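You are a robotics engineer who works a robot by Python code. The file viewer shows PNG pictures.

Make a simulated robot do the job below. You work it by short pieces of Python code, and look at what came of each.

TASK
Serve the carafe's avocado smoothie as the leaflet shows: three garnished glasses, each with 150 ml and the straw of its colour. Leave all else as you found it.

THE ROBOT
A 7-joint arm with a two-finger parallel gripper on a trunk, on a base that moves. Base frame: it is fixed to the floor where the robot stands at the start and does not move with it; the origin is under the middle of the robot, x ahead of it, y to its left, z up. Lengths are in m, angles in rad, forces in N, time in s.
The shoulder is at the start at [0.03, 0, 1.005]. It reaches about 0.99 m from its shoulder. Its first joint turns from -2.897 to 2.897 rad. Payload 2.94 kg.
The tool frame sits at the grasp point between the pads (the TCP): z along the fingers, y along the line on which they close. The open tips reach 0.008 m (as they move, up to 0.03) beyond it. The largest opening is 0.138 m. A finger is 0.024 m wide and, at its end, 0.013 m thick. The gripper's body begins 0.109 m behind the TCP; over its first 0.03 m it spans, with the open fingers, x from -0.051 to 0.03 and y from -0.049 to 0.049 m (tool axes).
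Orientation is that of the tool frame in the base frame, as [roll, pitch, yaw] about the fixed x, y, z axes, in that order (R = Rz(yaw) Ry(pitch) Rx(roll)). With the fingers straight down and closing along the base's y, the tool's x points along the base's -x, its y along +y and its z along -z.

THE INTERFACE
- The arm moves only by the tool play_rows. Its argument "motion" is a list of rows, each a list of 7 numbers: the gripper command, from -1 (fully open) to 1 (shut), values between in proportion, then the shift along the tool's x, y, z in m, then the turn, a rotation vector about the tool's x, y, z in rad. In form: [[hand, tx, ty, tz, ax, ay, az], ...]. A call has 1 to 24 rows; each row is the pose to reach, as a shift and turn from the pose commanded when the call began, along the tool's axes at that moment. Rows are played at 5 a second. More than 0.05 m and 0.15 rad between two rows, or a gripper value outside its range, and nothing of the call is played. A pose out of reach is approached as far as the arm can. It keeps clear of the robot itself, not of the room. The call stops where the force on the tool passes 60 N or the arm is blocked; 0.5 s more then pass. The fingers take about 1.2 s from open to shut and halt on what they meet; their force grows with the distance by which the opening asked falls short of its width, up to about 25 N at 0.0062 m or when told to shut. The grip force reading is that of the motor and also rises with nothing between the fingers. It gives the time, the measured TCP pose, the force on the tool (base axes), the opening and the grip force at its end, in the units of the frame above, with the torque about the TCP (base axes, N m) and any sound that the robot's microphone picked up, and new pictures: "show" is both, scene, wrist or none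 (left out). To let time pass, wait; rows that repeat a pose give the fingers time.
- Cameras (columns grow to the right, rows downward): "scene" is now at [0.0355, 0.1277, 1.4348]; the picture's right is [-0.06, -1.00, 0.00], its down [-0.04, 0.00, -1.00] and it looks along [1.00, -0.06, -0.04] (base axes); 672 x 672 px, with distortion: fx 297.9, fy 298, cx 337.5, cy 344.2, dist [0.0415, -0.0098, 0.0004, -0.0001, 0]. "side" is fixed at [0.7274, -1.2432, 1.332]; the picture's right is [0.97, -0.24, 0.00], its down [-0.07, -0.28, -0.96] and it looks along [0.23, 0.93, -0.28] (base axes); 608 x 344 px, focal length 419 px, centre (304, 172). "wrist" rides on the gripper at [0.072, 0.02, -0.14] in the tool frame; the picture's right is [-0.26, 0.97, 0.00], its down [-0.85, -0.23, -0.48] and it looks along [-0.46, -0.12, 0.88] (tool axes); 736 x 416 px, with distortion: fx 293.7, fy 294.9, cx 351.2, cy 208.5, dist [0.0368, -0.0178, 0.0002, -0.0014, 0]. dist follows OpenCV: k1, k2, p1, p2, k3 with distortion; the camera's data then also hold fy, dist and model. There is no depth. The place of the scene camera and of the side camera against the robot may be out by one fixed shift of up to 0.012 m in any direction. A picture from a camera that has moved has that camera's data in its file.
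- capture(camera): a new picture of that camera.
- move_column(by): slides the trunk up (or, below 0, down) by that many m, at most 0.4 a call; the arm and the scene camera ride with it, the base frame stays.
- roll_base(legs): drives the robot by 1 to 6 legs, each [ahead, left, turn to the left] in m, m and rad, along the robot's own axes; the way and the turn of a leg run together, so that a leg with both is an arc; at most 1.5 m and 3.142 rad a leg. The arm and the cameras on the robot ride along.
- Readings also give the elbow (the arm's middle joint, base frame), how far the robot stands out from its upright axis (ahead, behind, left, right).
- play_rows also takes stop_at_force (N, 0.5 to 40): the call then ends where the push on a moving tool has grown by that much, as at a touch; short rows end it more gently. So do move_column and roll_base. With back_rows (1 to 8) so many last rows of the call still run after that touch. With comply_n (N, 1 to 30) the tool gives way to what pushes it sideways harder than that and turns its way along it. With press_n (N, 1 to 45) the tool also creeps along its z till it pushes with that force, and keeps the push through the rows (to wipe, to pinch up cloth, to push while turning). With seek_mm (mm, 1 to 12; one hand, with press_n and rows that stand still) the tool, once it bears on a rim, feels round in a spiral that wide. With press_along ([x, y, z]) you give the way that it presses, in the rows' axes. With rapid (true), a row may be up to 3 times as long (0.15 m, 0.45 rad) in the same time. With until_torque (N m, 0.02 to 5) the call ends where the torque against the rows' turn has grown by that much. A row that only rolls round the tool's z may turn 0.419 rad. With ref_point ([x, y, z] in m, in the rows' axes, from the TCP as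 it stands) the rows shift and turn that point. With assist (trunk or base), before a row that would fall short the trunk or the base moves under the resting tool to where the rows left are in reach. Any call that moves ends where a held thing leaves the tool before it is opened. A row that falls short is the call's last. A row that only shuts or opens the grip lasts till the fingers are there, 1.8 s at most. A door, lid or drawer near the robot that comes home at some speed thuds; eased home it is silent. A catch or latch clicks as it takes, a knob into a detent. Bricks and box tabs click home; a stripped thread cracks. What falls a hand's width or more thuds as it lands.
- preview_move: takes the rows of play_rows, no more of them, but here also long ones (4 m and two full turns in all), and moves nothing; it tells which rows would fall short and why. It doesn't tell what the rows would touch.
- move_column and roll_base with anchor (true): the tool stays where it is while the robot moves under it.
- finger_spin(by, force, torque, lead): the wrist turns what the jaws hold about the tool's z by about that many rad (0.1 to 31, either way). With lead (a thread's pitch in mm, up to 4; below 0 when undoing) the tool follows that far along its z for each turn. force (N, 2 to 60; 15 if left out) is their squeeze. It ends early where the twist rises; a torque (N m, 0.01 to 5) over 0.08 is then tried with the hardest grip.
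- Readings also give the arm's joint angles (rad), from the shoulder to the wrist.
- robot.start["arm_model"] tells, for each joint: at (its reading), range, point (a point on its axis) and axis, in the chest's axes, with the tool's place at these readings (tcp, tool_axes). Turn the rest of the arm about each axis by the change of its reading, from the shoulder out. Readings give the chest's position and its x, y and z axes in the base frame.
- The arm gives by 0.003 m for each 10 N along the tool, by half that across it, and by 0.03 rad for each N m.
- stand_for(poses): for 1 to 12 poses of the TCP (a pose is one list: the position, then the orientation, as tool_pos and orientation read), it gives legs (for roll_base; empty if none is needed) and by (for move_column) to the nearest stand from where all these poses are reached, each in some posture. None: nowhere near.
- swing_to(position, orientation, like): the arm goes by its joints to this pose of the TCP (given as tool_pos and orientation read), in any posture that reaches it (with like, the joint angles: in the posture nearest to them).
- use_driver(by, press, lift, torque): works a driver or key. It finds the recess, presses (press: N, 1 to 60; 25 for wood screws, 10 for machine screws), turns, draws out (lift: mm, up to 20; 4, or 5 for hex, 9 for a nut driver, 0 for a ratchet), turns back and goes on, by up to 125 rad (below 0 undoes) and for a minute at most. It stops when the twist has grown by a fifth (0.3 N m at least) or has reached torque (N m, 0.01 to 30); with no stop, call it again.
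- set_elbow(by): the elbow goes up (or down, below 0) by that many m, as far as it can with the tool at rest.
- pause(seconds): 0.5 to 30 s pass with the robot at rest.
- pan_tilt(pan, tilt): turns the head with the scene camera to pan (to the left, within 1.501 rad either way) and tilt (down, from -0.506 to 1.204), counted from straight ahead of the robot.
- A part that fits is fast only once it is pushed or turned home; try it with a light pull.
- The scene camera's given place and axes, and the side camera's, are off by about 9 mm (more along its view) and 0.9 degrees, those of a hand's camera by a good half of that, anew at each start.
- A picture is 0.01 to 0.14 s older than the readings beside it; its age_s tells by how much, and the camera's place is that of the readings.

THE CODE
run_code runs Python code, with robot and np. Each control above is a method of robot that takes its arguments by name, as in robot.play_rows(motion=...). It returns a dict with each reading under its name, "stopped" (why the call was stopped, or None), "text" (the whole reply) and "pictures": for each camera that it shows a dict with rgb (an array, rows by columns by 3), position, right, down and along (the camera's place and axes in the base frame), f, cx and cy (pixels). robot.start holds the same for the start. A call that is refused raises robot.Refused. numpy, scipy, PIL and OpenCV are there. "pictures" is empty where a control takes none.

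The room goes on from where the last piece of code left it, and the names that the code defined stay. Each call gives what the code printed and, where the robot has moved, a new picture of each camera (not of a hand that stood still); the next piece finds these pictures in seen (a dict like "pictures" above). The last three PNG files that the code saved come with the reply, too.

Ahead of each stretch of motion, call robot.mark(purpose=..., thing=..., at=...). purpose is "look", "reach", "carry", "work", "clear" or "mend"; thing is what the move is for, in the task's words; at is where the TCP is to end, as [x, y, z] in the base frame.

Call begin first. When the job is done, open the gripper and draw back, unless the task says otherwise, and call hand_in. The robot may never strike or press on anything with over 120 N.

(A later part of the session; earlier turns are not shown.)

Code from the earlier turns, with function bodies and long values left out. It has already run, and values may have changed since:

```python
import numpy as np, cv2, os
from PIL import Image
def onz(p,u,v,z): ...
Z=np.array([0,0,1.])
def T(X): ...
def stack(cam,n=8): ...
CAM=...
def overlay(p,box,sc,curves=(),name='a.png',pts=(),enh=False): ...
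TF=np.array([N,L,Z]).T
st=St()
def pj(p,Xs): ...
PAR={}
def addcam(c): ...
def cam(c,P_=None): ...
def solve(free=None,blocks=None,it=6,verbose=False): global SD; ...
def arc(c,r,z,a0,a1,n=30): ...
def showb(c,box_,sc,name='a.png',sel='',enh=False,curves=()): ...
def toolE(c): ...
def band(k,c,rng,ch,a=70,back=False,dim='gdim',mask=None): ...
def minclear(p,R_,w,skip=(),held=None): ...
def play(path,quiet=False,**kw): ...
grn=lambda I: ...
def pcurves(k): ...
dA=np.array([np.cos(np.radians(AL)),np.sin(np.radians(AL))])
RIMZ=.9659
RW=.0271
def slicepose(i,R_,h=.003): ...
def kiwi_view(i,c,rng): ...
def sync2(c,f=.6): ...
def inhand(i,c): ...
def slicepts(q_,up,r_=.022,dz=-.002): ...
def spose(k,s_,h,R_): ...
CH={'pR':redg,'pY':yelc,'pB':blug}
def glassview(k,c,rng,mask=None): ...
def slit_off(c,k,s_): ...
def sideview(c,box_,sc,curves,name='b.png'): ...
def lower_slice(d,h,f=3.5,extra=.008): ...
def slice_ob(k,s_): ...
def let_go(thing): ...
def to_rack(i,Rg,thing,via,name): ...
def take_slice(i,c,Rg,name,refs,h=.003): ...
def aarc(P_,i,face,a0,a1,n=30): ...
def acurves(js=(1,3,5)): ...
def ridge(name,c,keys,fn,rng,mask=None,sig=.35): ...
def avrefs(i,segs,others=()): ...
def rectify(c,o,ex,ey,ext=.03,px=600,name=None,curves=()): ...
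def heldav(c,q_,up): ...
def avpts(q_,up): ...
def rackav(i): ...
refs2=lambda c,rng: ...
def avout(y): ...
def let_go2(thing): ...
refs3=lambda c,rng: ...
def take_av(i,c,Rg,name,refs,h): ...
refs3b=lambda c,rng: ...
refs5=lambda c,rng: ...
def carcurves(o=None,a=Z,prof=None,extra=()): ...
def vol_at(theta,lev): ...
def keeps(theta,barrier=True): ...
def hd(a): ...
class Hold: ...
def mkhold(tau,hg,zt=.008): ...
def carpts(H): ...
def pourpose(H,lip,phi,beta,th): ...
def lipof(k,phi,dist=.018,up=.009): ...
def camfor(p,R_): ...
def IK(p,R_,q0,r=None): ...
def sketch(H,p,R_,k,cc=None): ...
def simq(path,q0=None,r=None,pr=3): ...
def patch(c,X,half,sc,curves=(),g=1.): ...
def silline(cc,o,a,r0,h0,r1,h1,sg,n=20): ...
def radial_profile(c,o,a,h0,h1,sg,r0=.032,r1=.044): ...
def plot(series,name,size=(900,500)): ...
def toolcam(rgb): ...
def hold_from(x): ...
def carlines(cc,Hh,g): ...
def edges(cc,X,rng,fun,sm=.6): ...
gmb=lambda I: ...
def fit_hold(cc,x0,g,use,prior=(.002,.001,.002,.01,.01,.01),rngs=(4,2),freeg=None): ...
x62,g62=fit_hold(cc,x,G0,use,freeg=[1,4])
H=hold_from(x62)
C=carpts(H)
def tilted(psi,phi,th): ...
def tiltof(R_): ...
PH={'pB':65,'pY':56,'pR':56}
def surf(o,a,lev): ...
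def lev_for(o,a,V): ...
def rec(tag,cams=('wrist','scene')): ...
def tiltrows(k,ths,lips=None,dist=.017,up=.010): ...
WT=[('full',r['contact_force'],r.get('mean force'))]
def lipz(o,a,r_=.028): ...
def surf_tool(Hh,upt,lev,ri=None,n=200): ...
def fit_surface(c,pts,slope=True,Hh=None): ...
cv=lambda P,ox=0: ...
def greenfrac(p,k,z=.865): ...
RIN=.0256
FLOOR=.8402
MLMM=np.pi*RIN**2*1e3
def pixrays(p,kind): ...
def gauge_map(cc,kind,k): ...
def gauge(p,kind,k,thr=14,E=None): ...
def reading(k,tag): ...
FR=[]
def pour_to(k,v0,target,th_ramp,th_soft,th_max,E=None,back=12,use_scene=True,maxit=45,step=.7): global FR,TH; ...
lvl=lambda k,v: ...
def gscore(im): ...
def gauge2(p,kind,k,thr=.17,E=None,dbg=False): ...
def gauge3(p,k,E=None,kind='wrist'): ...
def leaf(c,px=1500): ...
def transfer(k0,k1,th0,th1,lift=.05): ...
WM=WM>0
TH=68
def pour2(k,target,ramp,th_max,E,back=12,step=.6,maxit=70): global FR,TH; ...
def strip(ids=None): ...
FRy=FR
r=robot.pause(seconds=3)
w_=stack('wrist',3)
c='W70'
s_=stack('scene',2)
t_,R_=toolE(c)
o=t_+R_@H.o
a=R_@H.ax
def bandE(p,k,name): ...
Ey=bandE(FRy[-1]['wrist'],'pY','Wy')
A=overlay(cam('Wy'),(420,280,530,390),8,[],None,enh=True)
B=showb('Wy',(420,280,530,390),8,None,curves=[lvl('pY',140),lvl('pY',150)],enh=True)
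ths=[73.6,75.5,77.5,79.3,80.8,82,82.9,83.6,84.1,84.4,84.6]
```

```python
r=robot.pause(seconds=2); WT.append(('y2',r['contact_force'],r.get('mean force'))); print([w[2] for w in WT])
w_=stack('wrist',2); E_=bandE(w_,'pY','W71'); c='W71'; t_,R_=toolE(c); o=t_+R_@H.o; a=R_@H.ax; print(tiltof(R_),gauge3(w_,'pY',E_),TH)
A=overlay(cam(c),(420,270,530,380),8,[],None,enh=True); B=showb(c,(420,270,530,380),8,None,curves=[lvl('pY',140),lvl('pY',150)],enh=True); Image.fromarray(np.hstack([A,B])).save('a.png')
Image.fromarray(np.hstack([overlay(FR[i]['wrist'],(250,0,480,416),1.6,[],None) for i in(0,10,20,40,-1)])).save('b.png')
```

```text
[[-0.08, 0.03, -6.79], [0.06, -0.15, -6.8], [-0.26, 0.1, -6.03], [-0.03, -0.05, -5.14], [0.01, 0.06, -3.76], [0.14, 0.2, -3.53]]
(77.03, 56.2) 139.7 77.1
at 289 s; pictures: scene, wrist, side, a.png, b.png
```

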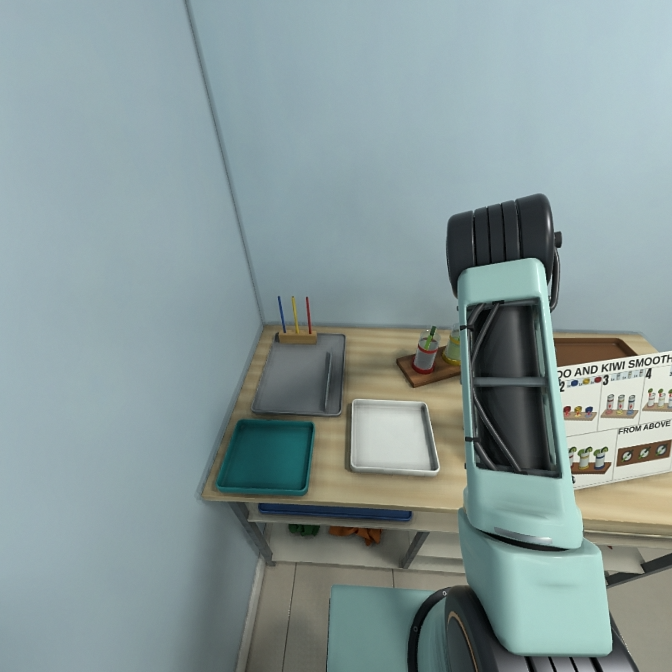

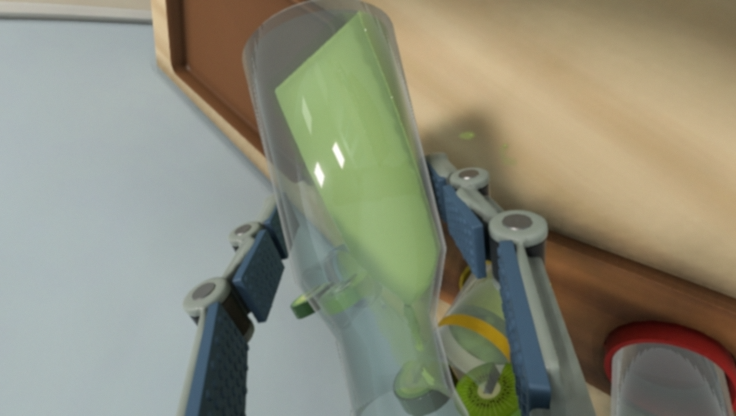

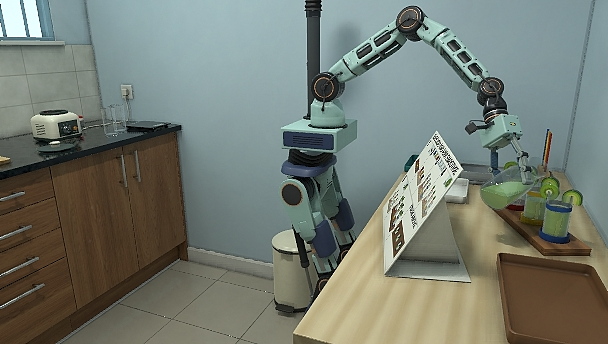

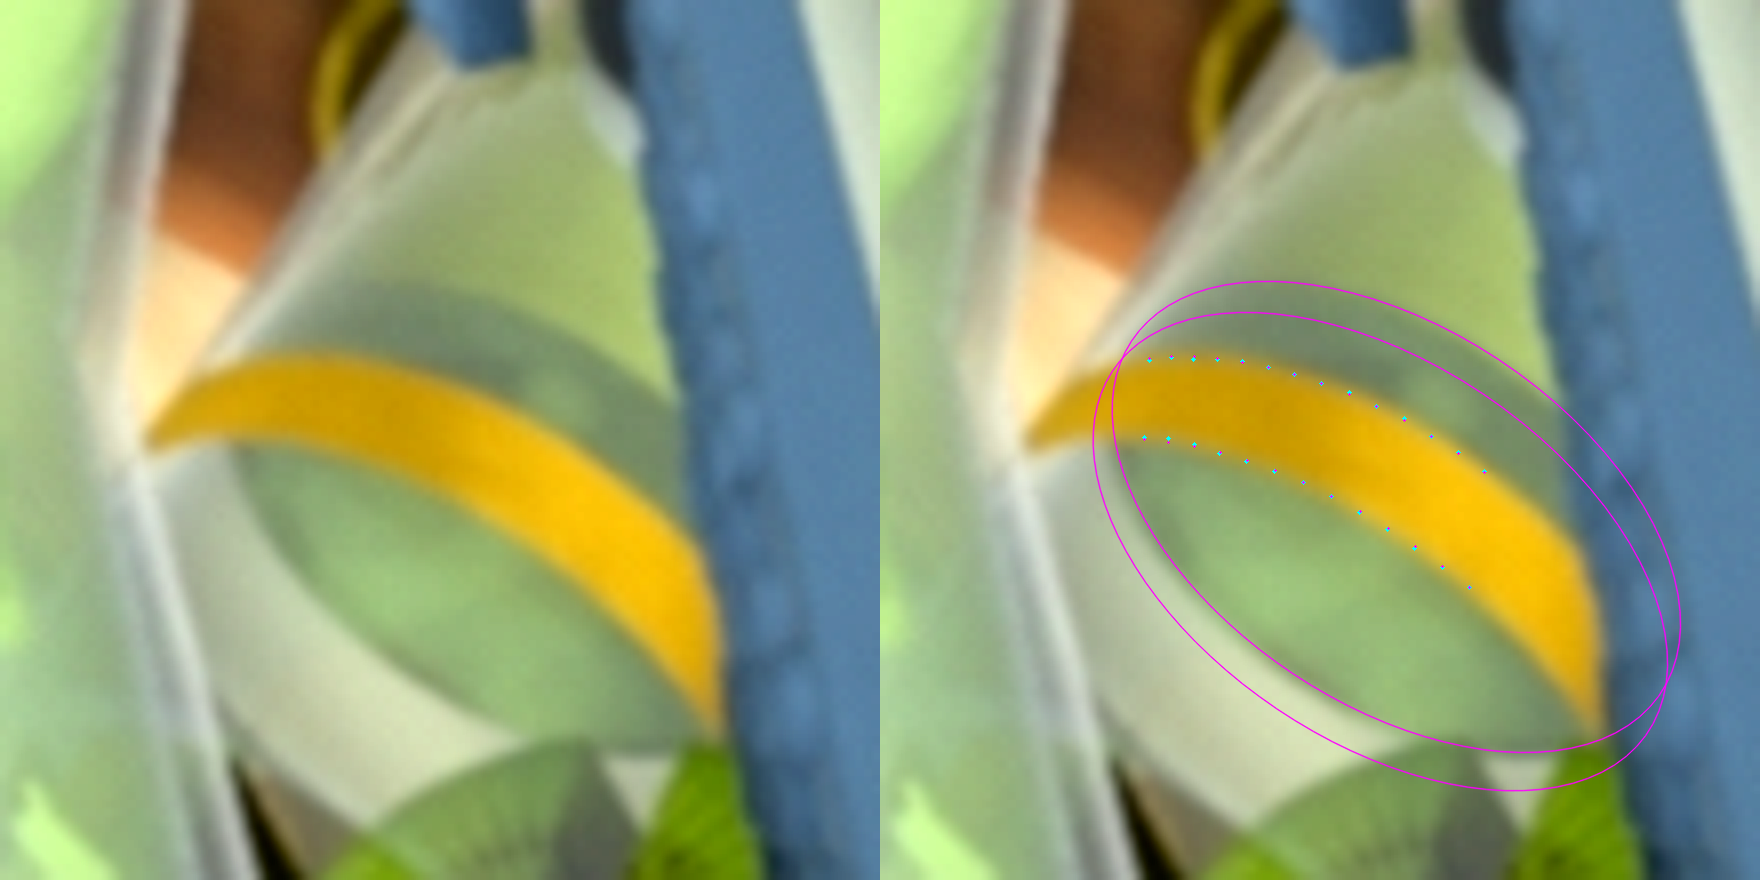

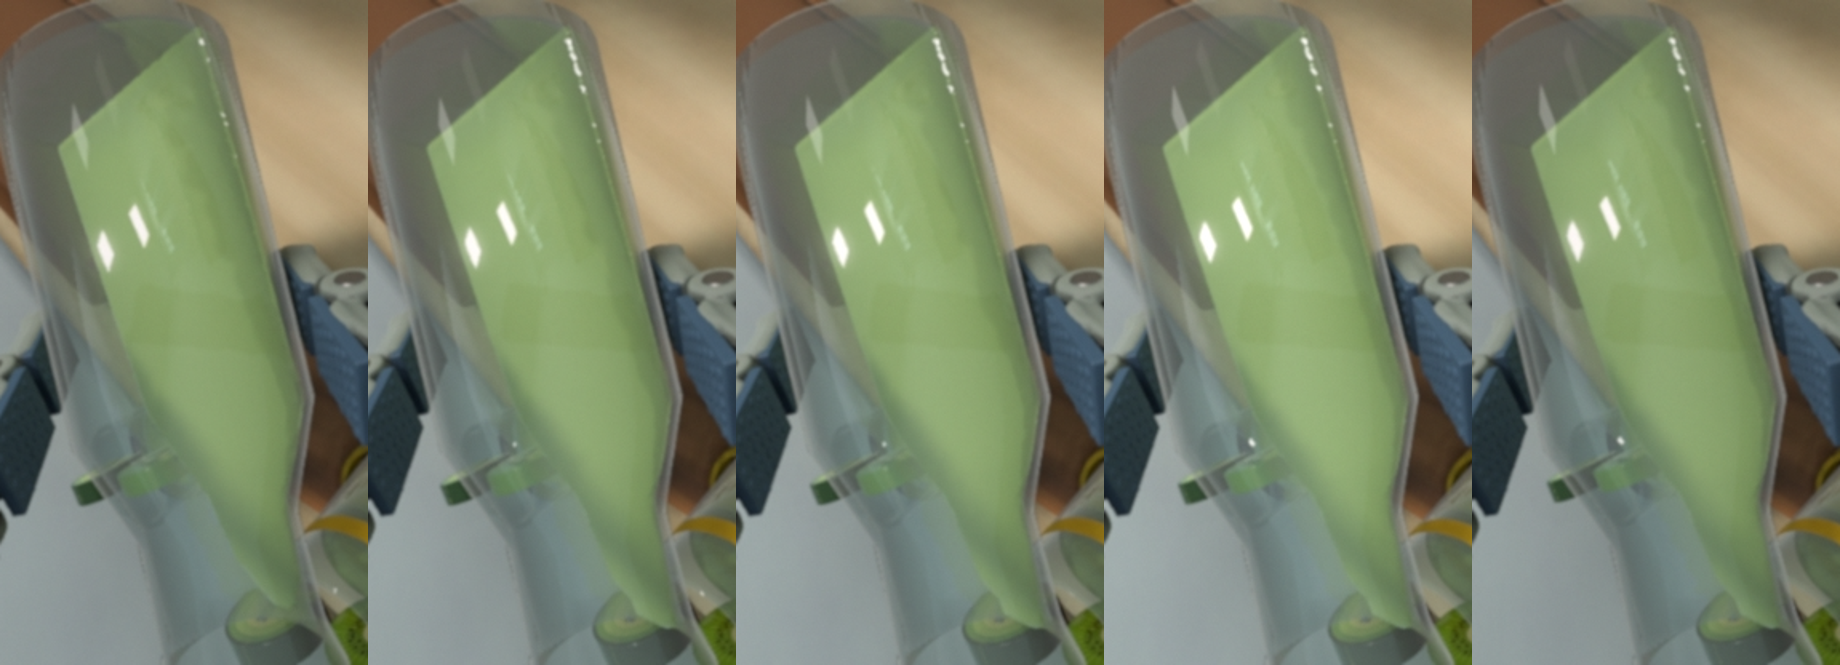

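```python
def topup(k,ths,E,rise,base,back=11,maxit=40):
    global TH,FR
    FR=[]; r=play(tiltrows(k,ths),quiet=True); TH=ths[-1]; vs=[]; why='maxit'; n=0
    for it in range(maxit):
        d=rec(k,('wrist',)); v=gauge3(d['wrist'],k,E); d['v']=v; vs.append(v); n+=1; print('%.1f'%v,end=' ')
        if it==0: base=float(np.clip(v,base-3,base+2))
        if v>=base+rise and (len(vs)<2 or vs[-2]>=base+rise-5): why='target'; break
        if v<base-15: why='lost'; break
        if n>=8 and v<vs[-7]+1.5:
            if TH>ths[-1]+.7: why='stalled'; break
            TH+=.4; r=play(tiltrows(k,[TH]),quiet=True); n=0; print('[%.1f t%.1f]'%(TH,r['clock']),end=' ')
    r=play(tiltrows(k,[TH-back*.4,TH-back*.8,TH-back])); TH-=back; print(why,base)
topup('pY',[78.3,80.2,82,83.5,84.6,85.3,85.7,85.9,86.05],Ey,9.5,140.5); strip()
```

```text
162.9 t 292.1 | tcp [1.415  0.6121 0.9834] | F [0.5, -0.7, -2.5] | M [0.04, -0.05, 0.05] | w 0.0792 23.7 | q [-0.017, 0.864, -0.438, 1.511, -0.412, 0.398, -0.574] | elbow [1.087  0.9018 1.4055] []
target 142.5
at 292 s; pictures: scene, wrist, side, a.png
```

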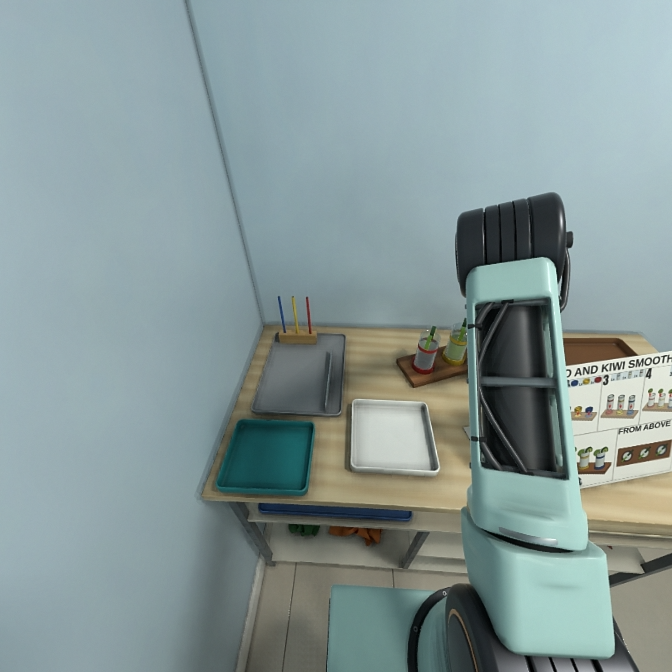

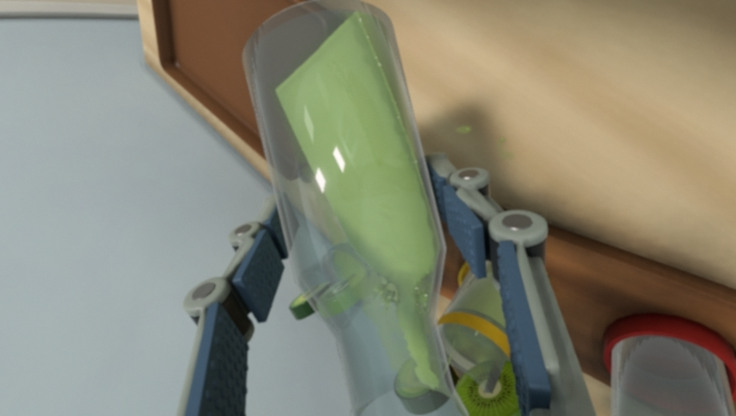

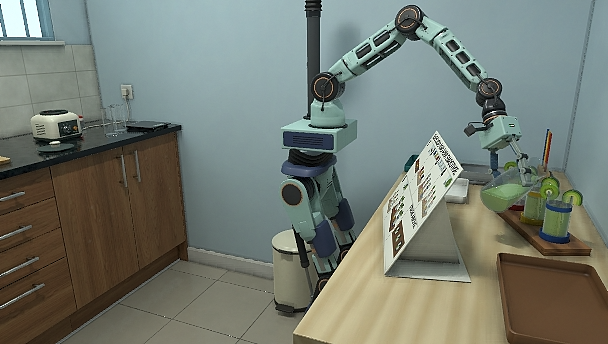

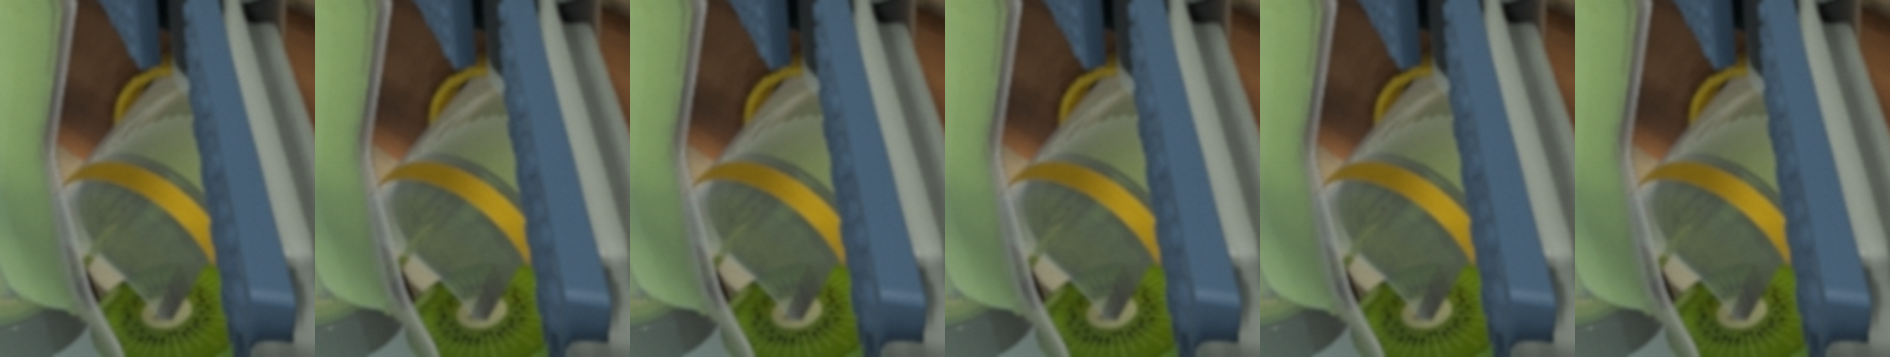

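```python
FRy3=FR
r=robot.pause(seconds=3); WT.append(('y3',r['contact_force'],r.get('mean force'))); print([w[2] for w in WT])
w_=stack('wrist',2); E_=bandE(w_,'pY','W72'); c='W72'; t_,R_=toolE(c); o=t_+R_@H.o; a=R_@H.ax; print(tiltof(R_),gauge3(w_,'pY',E_),TH)
A=overlay(cam(c),(420,270,530,380),8,[],None,enh=True); B=showb(c,(420,270,530,380),8,None,curves=[lvl('pY',150),lvl('pY',160)],enh=True); Image.fromarray(np.hstack([A,B])).save('a.png')
bandE(FRy3[0]['wrist'],'pY','Wy3'); A=overlay(cam('Wy3'),(420,280,530,390),8,[],None,enh=True); B=showb('Wy3',(420,280,530,390),8,None,curves=[lvl('pY',150),lvl('pY',160)],enh=True); Image.fromarray(np.hstack([A,B])).save('b.png')
```

```text
[[-0.08, 0.03, -6.79], [0.06, -0.15, -6.8], [-0.26, 0.1, -6.03], [-0.03, -0.05, -5.14], [0.01, 0.06, -3.76], [0.14, 0.2, -3.53], [0.12, -0.05, -3.62]]
(74.88, 56.2) 154.5 75.05
at 297 s; pictures: scene, wrist, side, a.png, b.png
```

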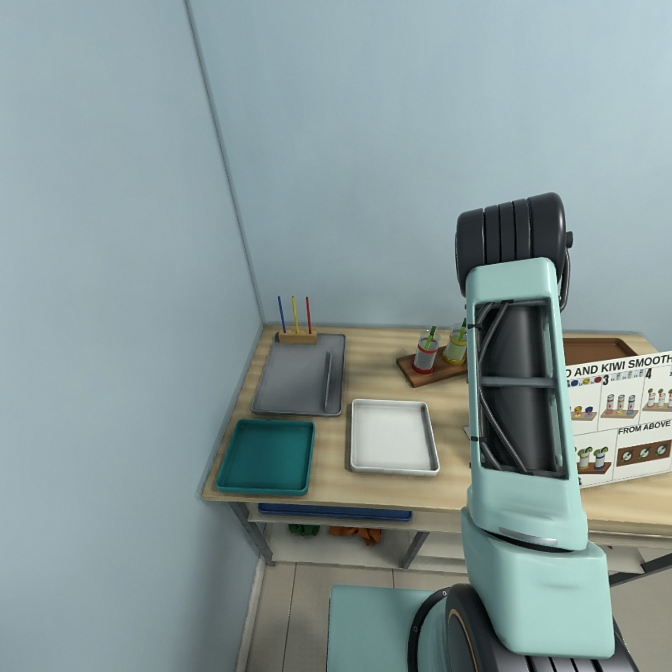

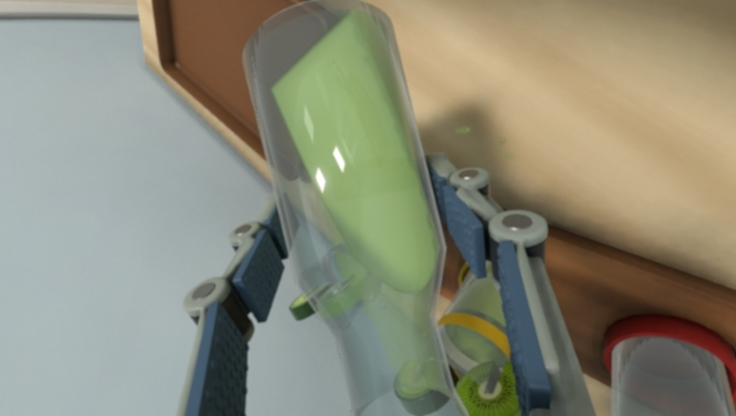

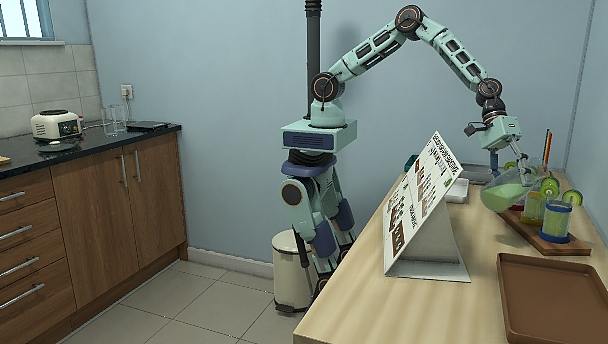

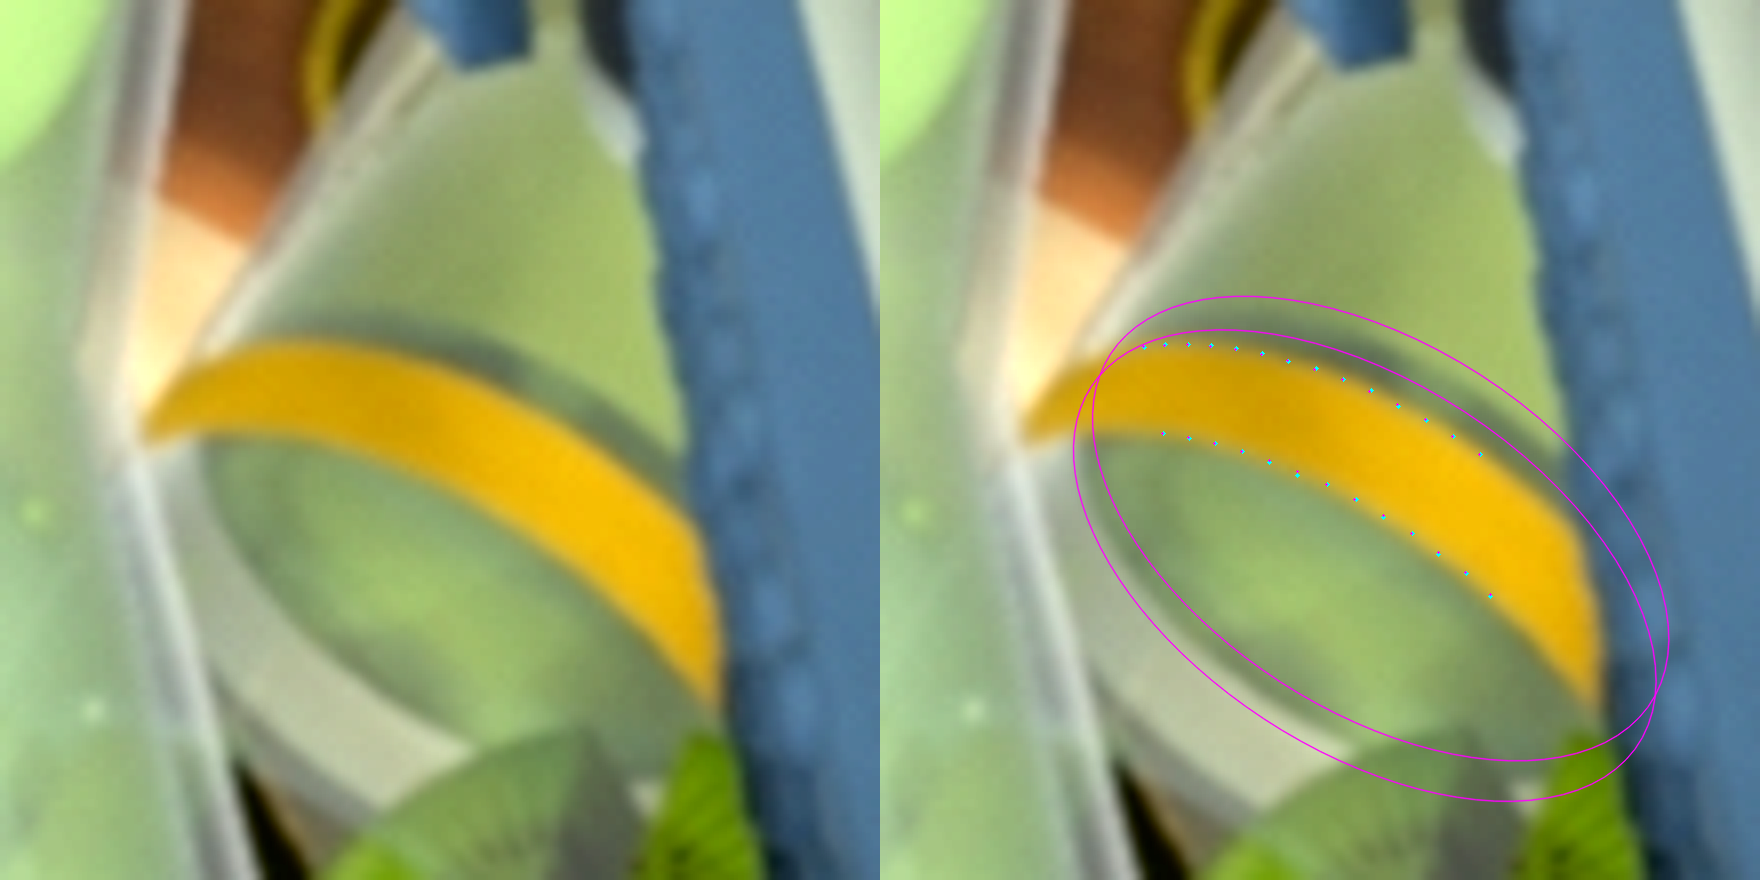

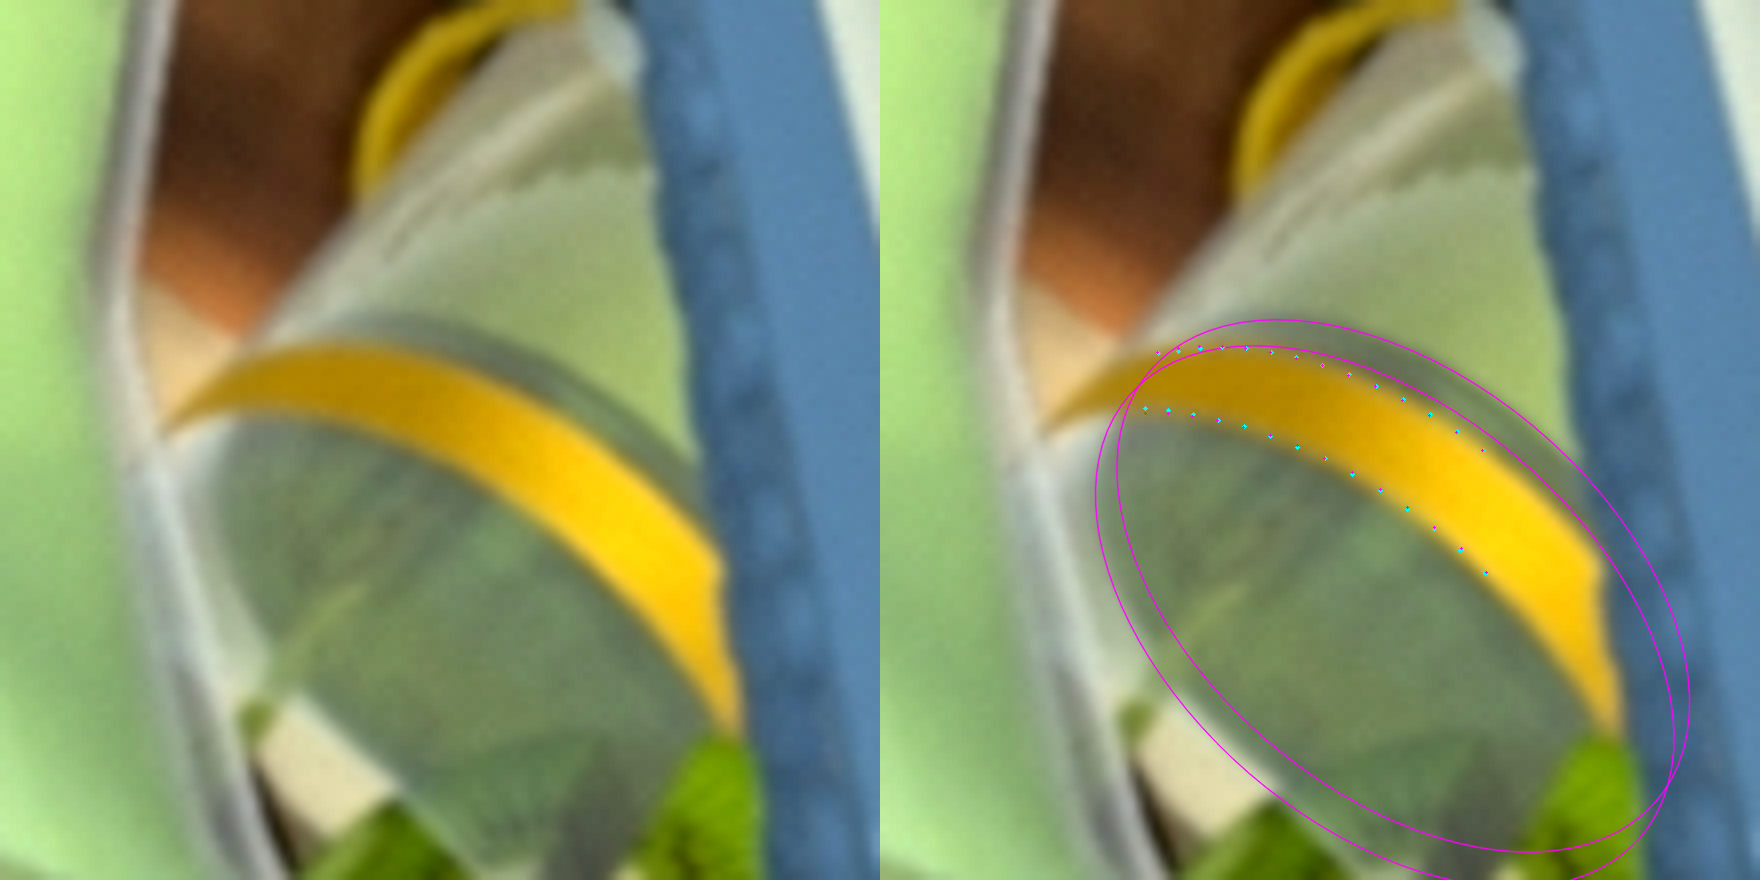

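```python
def gauge_map(cc,kind,k,ex=.0245):
    U=pj(cc,np.r_[arc(PAR[k],RIN,FLOOR,0,360,24),arc(PAR[k],RIN,.95,0,360,24)]); h_,w_=cc['rgb'].shape[:2]
    x0,y0=np.maximum(U.min(0).astype(int),0); x1,y1=np.minimum(U.max(0).astype(int)+2,[w_,h_])
    D=pixrays(cc,kind)[y0:y1,x0:x1]@np.array([cc['right'],cc['down'],cc['along']])@TF; P=np.array(cc['position'])@TF
    def hit(r_):
        o=P[:2]-PAR[k]; A=(D[...,:2]**2).sum(-1); B=D[...,:2]@o; q=B*B-A*(o@o-r_*r_); s_=np.sqrt(np.maximum(q,0)); return P[2]+D[...,2]*(-B-s_)/A,P[2]+D[...,2]*(-B+s_)/A,q>0
    zi,zo,ok=hit(RIN); ok&=hit(RIN*.88)[2]; zb=hit(.029)[0]
    ok&=(zb>.861)&~((zb>.9225)&(zb<.938))&(zi>FLOOR)
    for s_ in(-1,1):
        cen=np.r_[PAR[k]+s_*RW*dA,RIMZ-.002]; nrm=np.r_[-dA[1],dA[0],0]
        for y in(-.0065,-.003,0,.003,.0065):
            t=((cen+nrm*y-P)@nrm)/(D@nrm); ok&=np.linalg.norm(P+D*t[...,None]-cen-nrm*y,axis=-1)>ex
    if kind=='wrist': ok&=WM[y0:y1,x0:x1]
    return (x0,y0,x1,y1),np.maximum(zo,FLOOR),zi,ok
for BETA in(38,44,50):
  for ph in(56,60):
    PH['pR']=ph
    for th in(90,96,102):
        p,R_,_=tiltrows('pR',[th])[0]; cc=camfor(p,R_); b_,zo,zi,ok=gauge_map(cc,'wrist','pR'); V=(zo[ok]-FLOOR)*1000*MLMM; q=IK(p,R_,st.r['joint angles'])
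        print(BETA,ph,th,np.histogram(V,np.arange(100,190,10))[0],minclear(p,R_,.079,held=C),minclear(p,R_,.079,held=C,skip=('gRp','kR','aR')),q.round(1)[4:])
BETA=38; PH['pR']=56
```

```text
38 56 90 [164 163 159 159 153 127  40   0] (np.float64(7.6), 'kR') (np.float64(19.6), 'kY') [-0.7  0.7 -0.2]
38 56 96 [137 145 140 135 136  45   0   0] (np.float64(6.3), 'kR') (np.float64(21.9), 'kY') [-0.8  0.8 -0.2]
38 56 102 [123 124 123 123  51  10   0   0] (np.float64(5.1), 'kR') (np.float64(25.2), 'kY') [-0.8  0.9 -0.3]
38 60 90 [179 175 169 166 159 132  44   1] (np.float64(9.1), 'kR') (np.float64(14.2), 'kY') [-0.8  0.6 -0.2]
38 60 96 [147 152 145 141 140  48   0   0] (np.float64(7.9), 'kR') (np.float64(16.7), 'kY') [-0.8  0.7 -0.2]
38 60 102 [130 129 128 126  53  10   0   0] (np.float64(6.6), 'kR') (np.float64(20.4), 'kY') [-0.8  0.8 -0.3]
44 56 90 [177 185 186 182 181 175 168 175] (np.float64(7.4), 'kR') (np.float64(19.6), 'kY') [-0.9  0.6  0. ]
44 56 96 [159 161 165 158 160 157 156 149] (np.float64(6.3), 'kR') (np.float64(22.1), 'kY') [-0.9  0.8 -0. ]
44 56 102 [145 142 144 146 141 147 136  57] (np.float64(5.2), 'kR') (np.float64(25.0), 'kY') [-0.9  0.9 -0.1]
44 60 90 [198 201 197 193 188 181 175 180] (np.float64(9.0), 'kR') (np.float64(14.0), 'kY') [-1.   0.6  0. ]
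44 60 96 [173 171 174 166 166 162 160 154] (np.float64(7.9), 'kR') (np.float64(16.7), 'kY') [-1.   0.7 -0. ]
44 60 102 [155 152 149 152 145 151 140  57] (np.float64(6.7), 'kR') (np.float64(20.5), 'kY') [-1.   0.8 -0.1]
50 56 90 [122 180 202 212 202 204 196 193] (np.float64(7.4), 'kR') (np.float64(19.8), 'kY') [-1.1  0.6  0.3]
50 56 96 [162 186 189 191 182 181 183 180] (np.float64(6.2), 'kR') (np.float64(21.9), 'kY') [-1.1  0.7  0.2]
50 56 102 [165 168 170 171 168 164 168 168] (np.float64(5.0), 'kR') (np.float64(25.2), 'kY') [-1.   0.8  0.1]
50 60 90 [122 180 213 224 214 213 204 198] (np.float64(9.1), 'kR') (np.float64(14.0), 'kY') [-1.2  0.6  0.3]
50 60 96 [163 199 202 200 192 188 188 185] (np.float64(7.8), 'kR') (np.float64(16.8), 'kY') [-1.2  0.7  0.2]
50 60 102 [177 179 180 181 176 169 173 172] (np.float64(6.6), 'kR') (np.float64(20.3), 'kY') [-1.1  0.8  0.2]
at 297 s; pictures: none, as the robot has not moved
```

```python
BETA=45; PH['pR']=60
path=transfer('pY','pR',74,75); qs=simq(path,pr=4)
robot.mark(purpose='carry',thing='carafe',at=list(path[-1][0]))
ok_=min(minclear(p,R_,.079,held=C)[0] for p,R_,_ in path); print(ok_); assert ok_>8
r=play(path); TH=75
w_=stack('wrist',3); Er=bandE(w_,'pR','W73'); c='W73'; print(Er*1000); t_,R_=toolE(c); o=t_+R_@H.o; a=R_@H.ax; print(tiltof(R_),(t_-st.p)@TF*1000, gauge3(w_,'pR',Er))
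x73,_=fit_hold(toolcam(w_['rgb']),x62,g62,['body1','body-1','sh-1','neck1','mouth']); print((x73-x62).round(4))
showb(c,(300,200,600,416),4,'a.png',curves=pcurves('pR'))
V,S,_,_=gauge2(w_,'wrist','pR',E=Er,dbg=True); print([round(float(np.median(S[abs(V-x)<4])),2) for x in range(0,190,10) if (abs(V-x)<4).sum()>3])
```

```text
clear: {'kY': (np.float64(10.9), 0.0, [-0.104, 0.026, -0.037]), 'kR': (np.float64(11.3), 12.0, [-0.106, 0.024, -0.034]), 'aR': (np.float64(13.4), 12.0, [-0.109, 0.018, -0.027]), 'kB': (np.float64(14.1), 0.0, [-0.055, -0.019, 0.003]), 'aY': (np.float64(14.1), 0.0, [-0.111, 0.014, -0.025]), 'gYp': (np.float64(15.3), 0.0, [-0.101, 0.016, -0.024]), 'gRp': (np.float64(17.7), 12.0, [-0.101, 0.016, -0.024]), 'leaflet': (np.float64(24.4), 5.0, [0.075, 0.02, -0.152]), 'gBp': (np.float64(38.4), 0.0, [-0.048, -0.017, 0.015])} rows 13
preview: every row is in reach
0 [-0.03  0.86 -0.45  1.53 -0.44  0.38 -0.52] 0.562
4 [-0.14  0.73 -0.55  1.76 -0.68  0.22 -0.23] 0.509
8 [-0.31  0.68 -0.62  1.88 -0.84  0.23 -0.04] 0.476
12 [-0.39  0.79 -0.64  1.84 -0.85  0.25  0.07] 0.487
10.9
t 299.8 | tcp [1.3785 0.7103 0.9906] | F [1.0, 1.0, -3.7] | M [0.07, -0.08, 0.0] | w 0.0792 25.1 | q [-0.485, 0.84, -0.77, 1.847, -0.442, 0.182, -0.281] | elbow [1.0527 1.0203 1.4142] []
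[-0.01004305 -0.85893457 -0.16947341  0.78059467 -0.08630874 -0.61962869]
(74.65, 60.3) [ 0.04361763 -0.54492907  0.74007029] 0.0
{'body1': (13, 0.03), 'body-1': (14, 0.05), 'sh-1': (20, -0.24), 'neck1': (20, 0.08), 'mouth': (24, -0.02)}
[-0.0018  0.0001 -0.0006 -0.0006  0.012   0.0012]
[-0.0, -0.06, 0.04, 0.11, 0.14, 0.14, 0.13, 0.16, 0.18, 0.19, 0.19, 0.19, 0.19, 0.19, 0.11]
at 300 s; pictures: scene, wrist, side, a.png
```

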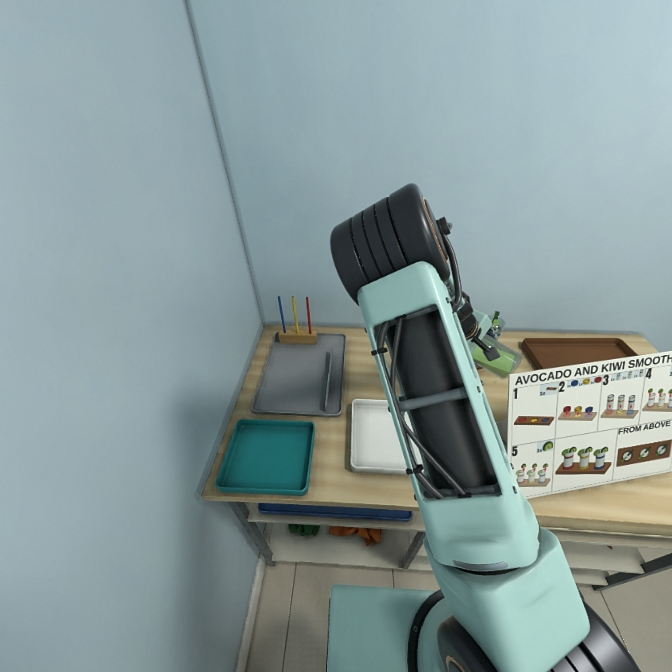

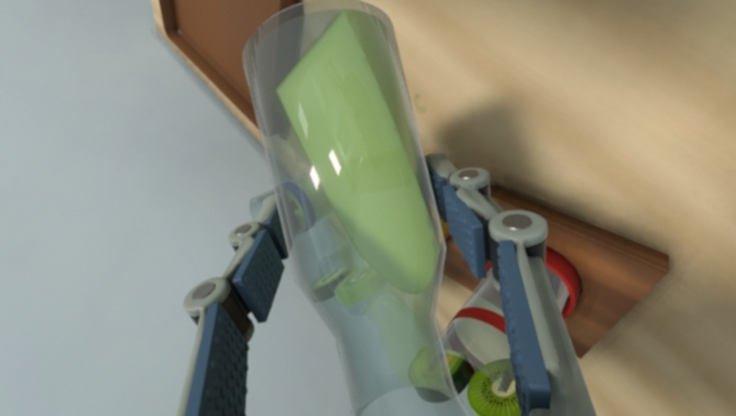

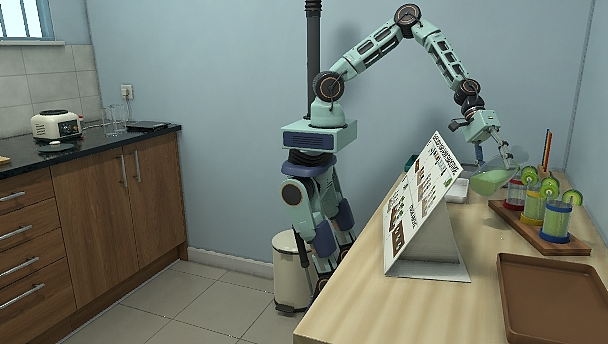

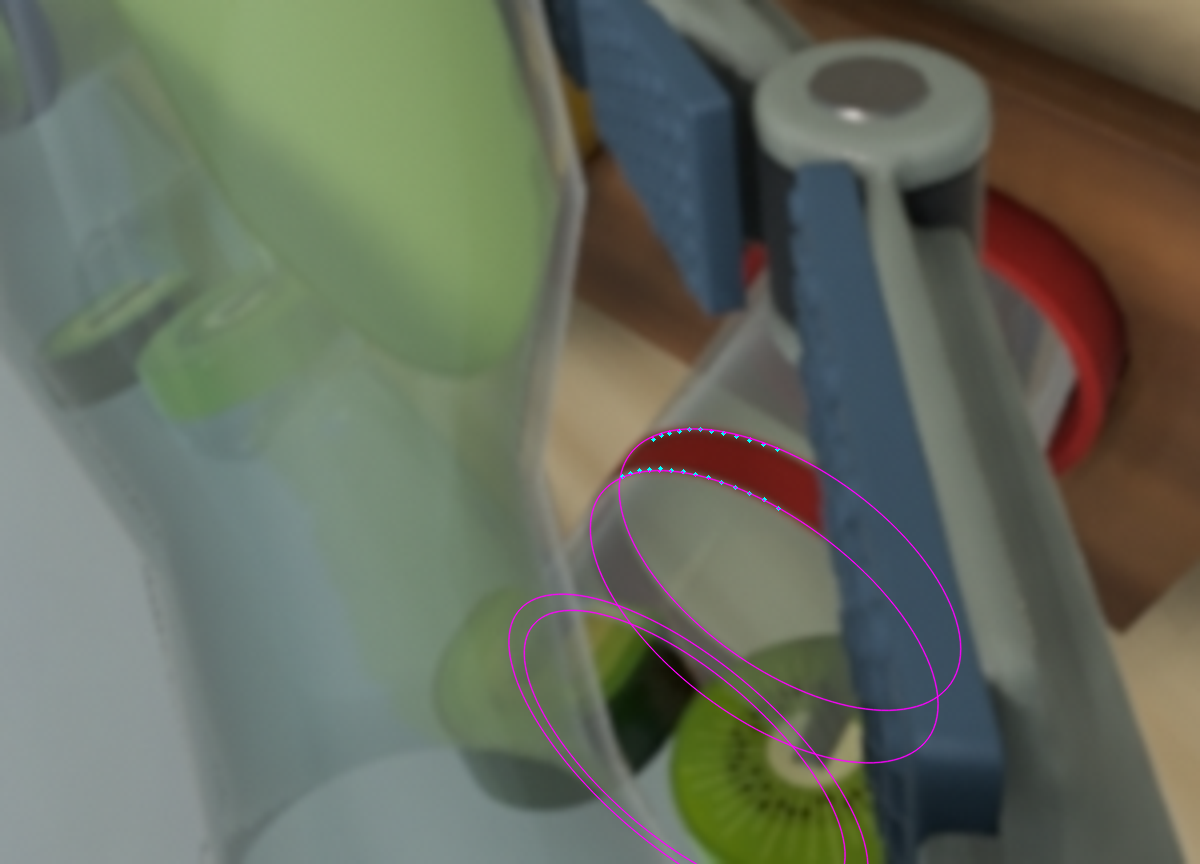

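```python
def pour3(k,target,ramp,th_max,E,back=14,step=.9,maxit=90):
    global TH,FR
    FR=[]; log=[]; r=play(ramp,quiet=True); TH=tiltof(st.R)[0]; clk=r['clock']; bad=0; vmax=0; why='maxit'; tstep=clk; fresh=False
    for it in range(maxit):
        d=rec(k,('wrist',)); clk+=.09
        if fresh and vmax>90: E=bandE(d['wrist'],k,'Wp%d'%it)
        fresh=False; v=gauge3(d['wrist'],k,E); d['v']=v; d['TH']=TH; d['E']=E
        valid=v>0 and v>vmax-20 and (v<vmax+45 or vmax<70)
        if valid: log.append((clk,TH,v))
        bad=0 if valid else bad+1
        A=np.array(log) if log else np.array([[clk,TH,0.]]); rc=A[A[:,0]>max(tstep,clk-.3),2]; vs=float(np.median(rc)) if len(rc) else vmax
        if len(rc)>=2: vmax=max(vmax,vs)
        m=A[:,0]>clk-1.5; rate=max(np.polyfit(A[m,0],A[m,2],1)[0],0) if m.sum()>=3 and np.ptp(A[m,0])>.5 else None
        print('%.1f th%.1f v%.0f r%s|'%(clk,TH,v,'-' if rate is None else round(rate)),end=' ')
        if bad>=3 and vmax>100 or bad>=10: why='gauge lost'; break
        if valid and vs+min(rate or 10,20)*.25>=target: why='target'; break
        rem=target-vmax
        if clk-tstep>.25 and TH<th_max and bad<7 and (rem>50 or (rem>22 and (rate or 0)<11) or (rate is not None and rate<4 and clk-tstep>.6)):
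            s_=step if rem>22 else step*.6
            r=play(tiltrows(k,[TH+s_/2,TH+s_]),quiet=True); TH+=s_; clk=tstep=r['clock']; fresh=True
    r=play(tiltrows(k,[TH-back*.4,TH-back*.8,TH-back])); TH-=back; print(why); return log
ths=[76.2,78,80,81.8,83.3,84.5,85.4,86]+list(np.arange(86.45,90.1,.36)); l1=lipof('pR',PH['pR'],.017,.010)
ramp=tiltrows('pR',ths,[l1+Z*.008*max(0,1-(i+1)/4) for i in range(len(ths))]); print(len(ramp),ths[-1])
robot.mark(purpose='work',thing='avocado smoothie into the red glass',at=list(tiltrows('pR',[94])[0][0]))
logR=pour3('pR',153,ramp,103,Er*.7); strip()
```

```text
19 90.05
304.1 th90.0 v49 r-| 304.2 th90.0 v53 r-| 304.3 th90.0 v53 r-| 305.2 th91.0 v0 r-| 305.3 th91.0 v0 r-| 305.4 th91.0 v0 r-| 306.5 th91.9 v93 r-| 306.6 th91.9 v96 r-| 306.7 th91.9 v95 r-| 307.6 th92.8 v106 r12| 307.7 th92.8 v110 r13| 307.8 th92.8 v111 r13| 307.9 th92.8 v112 r14| 307.9 th92.8 v113 r14| 308.0 th92.8 v116 r14| 308.1 th92.8 v118 r15| 308.2 th92.8 v119 r19| 308.3 th92.8 v118 r17| 308.4 th92.8 v121 r17| 308.5 th92.8 v122 r16| 308.6 th92.8 v122 r15| 308.7 th92.8 v122 r15| 308.8 th92.8 v125 r14| 308.8 th92.8 v125 r14| 308.9 th92.8 v125 r13| 309.0 th92.8 v126 r13| 309.1 th92.8 v128 r12| 309.2 th92.8 v128 r12| 309.3 th92.8 v128 r11| 310.7 th93.7 v131 r2| 310.8 th93.7 v133 r3| 310.9 th93.7 v134 r-| 311.0 th93.7 v134 r-| 311.0 th93.7 v135 r-| 311.1 th93.7 v135 r-| 311.2 th93.7 v136 r8| 311.3 th93.7 v135 r6| 311.4 th93.7 v137 r7| 311.5 th93.7 v137 r6| 311.6 th93.7 v138 r6| 311.7 th93.7 v137 r6| 311.8 th93.7 v137 r6| 311.9 th93.7 v138 r5| 311.9 th93.7 v140 r5| 312.0 th93.7 v139 r5| 312.1 th93.7 v140 r5| 312.2 th93.7 v140 r5| 312.3 th93.7 v139 r4| 312.4 th93.7 v139 r4| 313.7 th94.2 v139 r0| 313.8 th94.2 v140 r0| 313.9 th94.2 v139 r0| 314.0 th94.2 v139 r-| 314.0 th94.2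 v139 r-| 314.1 th94.2 v139 r-| 314.2 th94.2 v140 r0| 314.5 th94.7 v134 r0| 314.6 th94.7 v134 r0| 314.7 th94.7 v134 r0| 314.8 th94.7 v133 r0| 314.8 th94.7 v134 r0| 314.9 th94.7 v134 r0| 315.0 th94.7 v133 r0| 315.2 th95.3 v134 r0| 315.3 th95.3 v133 r0| 315.4 th95.3 v134 r0| 315.5 th95.3 v133 r0| 315.5 th95.3 v134 r0| 315.6 th95.3 v133 r0| 315.7 th95.3 v133 r0| 316.1 th95.8 v134 r0| 316.2 th95.8 v134 r0| 316.3 th95.8 v134 r0| 316.4 th95.8 v134 r0| 316.4 th95.8 v134 r1| 316.5 th95.8 v134 r0| 316.6 th95.8 v134 r0| 317.0 th96.4 v132 r0| 317.1 th96.4 v133 r0| 317.2 th96.4 v133 r0| 317.3 th96.4 v133 r0| 317.3 th96.4 v133 r0| 317.4 th96.4 v133 r0| 317.5 th96.4 v133 r0| 317.4 th96.9 v133 r0| 317.5 th96.9 v133 r0| 317.6 th96.9 v133 r0| 317.7 th96.9 v134 r0| 317.7 th96.9 v133 r0| 317.8 th96.9 v133 r0| t 318.4 | tcp [1.3795 0.7111 0.9968] | F [-0.1, 0.0, -2.1] | M [0.07, -0.03, 0.02] | w 0.0792 24.2 | q [-0.571, 0.916, -0.841, 1.796, -0.431, 0.291, -0.3] | elbow [1.0559 1.0476 1.3945] []
maxit
at 318 s; pictures: scene, wrist, side, a.png
```

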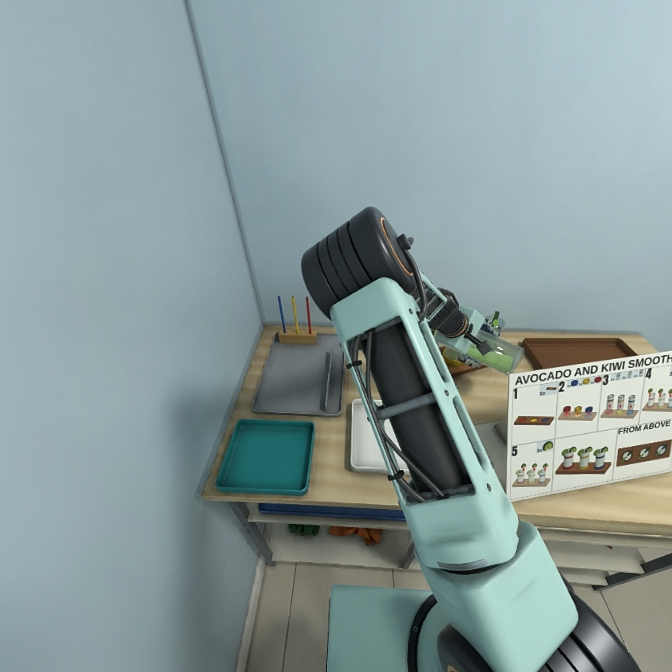

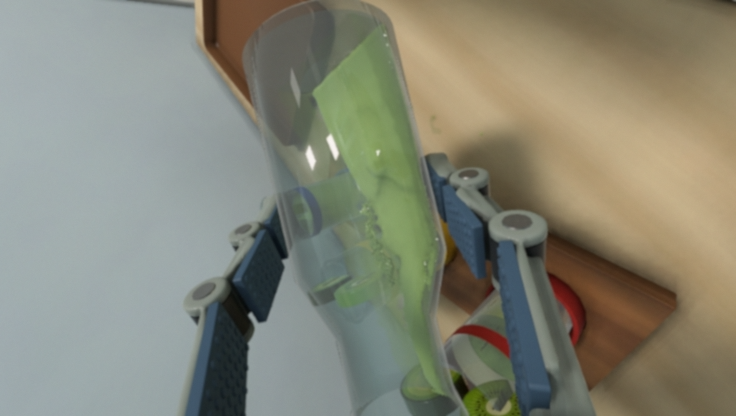

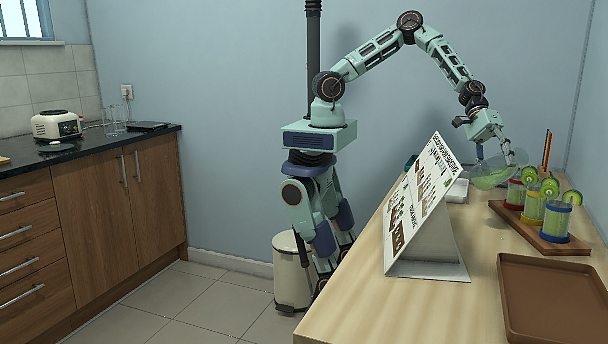

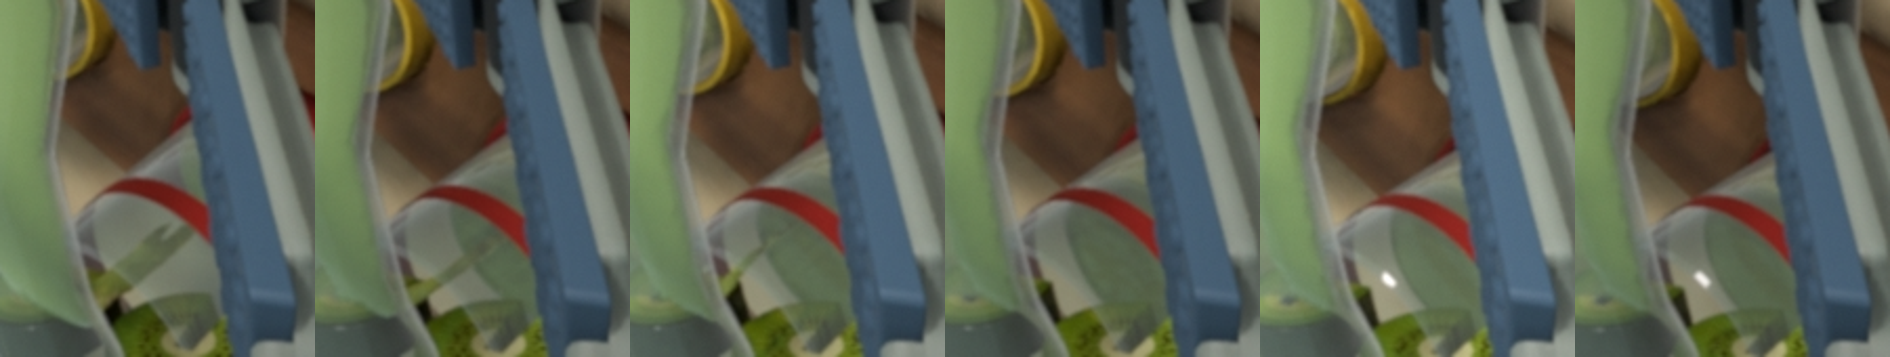

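```python
FRr=FR; Er2=FR[-1]['E']
w_=stack('wrist',2); E_=bandE(w_,'pR','W74'); c='W74'; t_,R_=toolE(c); print(tiltof(R_),gauge3(w_,'pR',E_),TH,E_*1000,Er2*1000)
A=overlay(cam(c),(430,290,540,400),8,[],None,enh=True); B=showb(c,(430,290,540,400),8,None,curves=[lvl('pR',135),lvl('pR',150)],enh=True); Image.fromarray(np.hstack([A,B])).save('a.png')
Image.fromarray(np.hstack([overlay(FRr[i]['wrist'],(250,0,480,416),1.6,[],None) for i in(0,28,48,60,-1)])).save('b.png')
p_=dict(cam('D')); p_['rgb']=stack('side',3)['rgb']; Image.fromarray(np.hstack([overlay(p_,(495,160,590,250),9,[],None),overlay(p_,(495,160,590,250),9,[lvl('pB',167),lvl('pY',155),lvl('pR',135)],None)])).save('c.png')
```

```text
(82.88, 60.1) 134.1 82.89000000000006 [-0.00794117  0.25093528 -0.34095686 -0.16630583 -0.05276086 -0.16059283] [-0.44920619 -0.03120887  0.10675105  0.18814559 -0.41673466  0.02772072]
at 320 s; pictures: a.png, b.png, c.png
```

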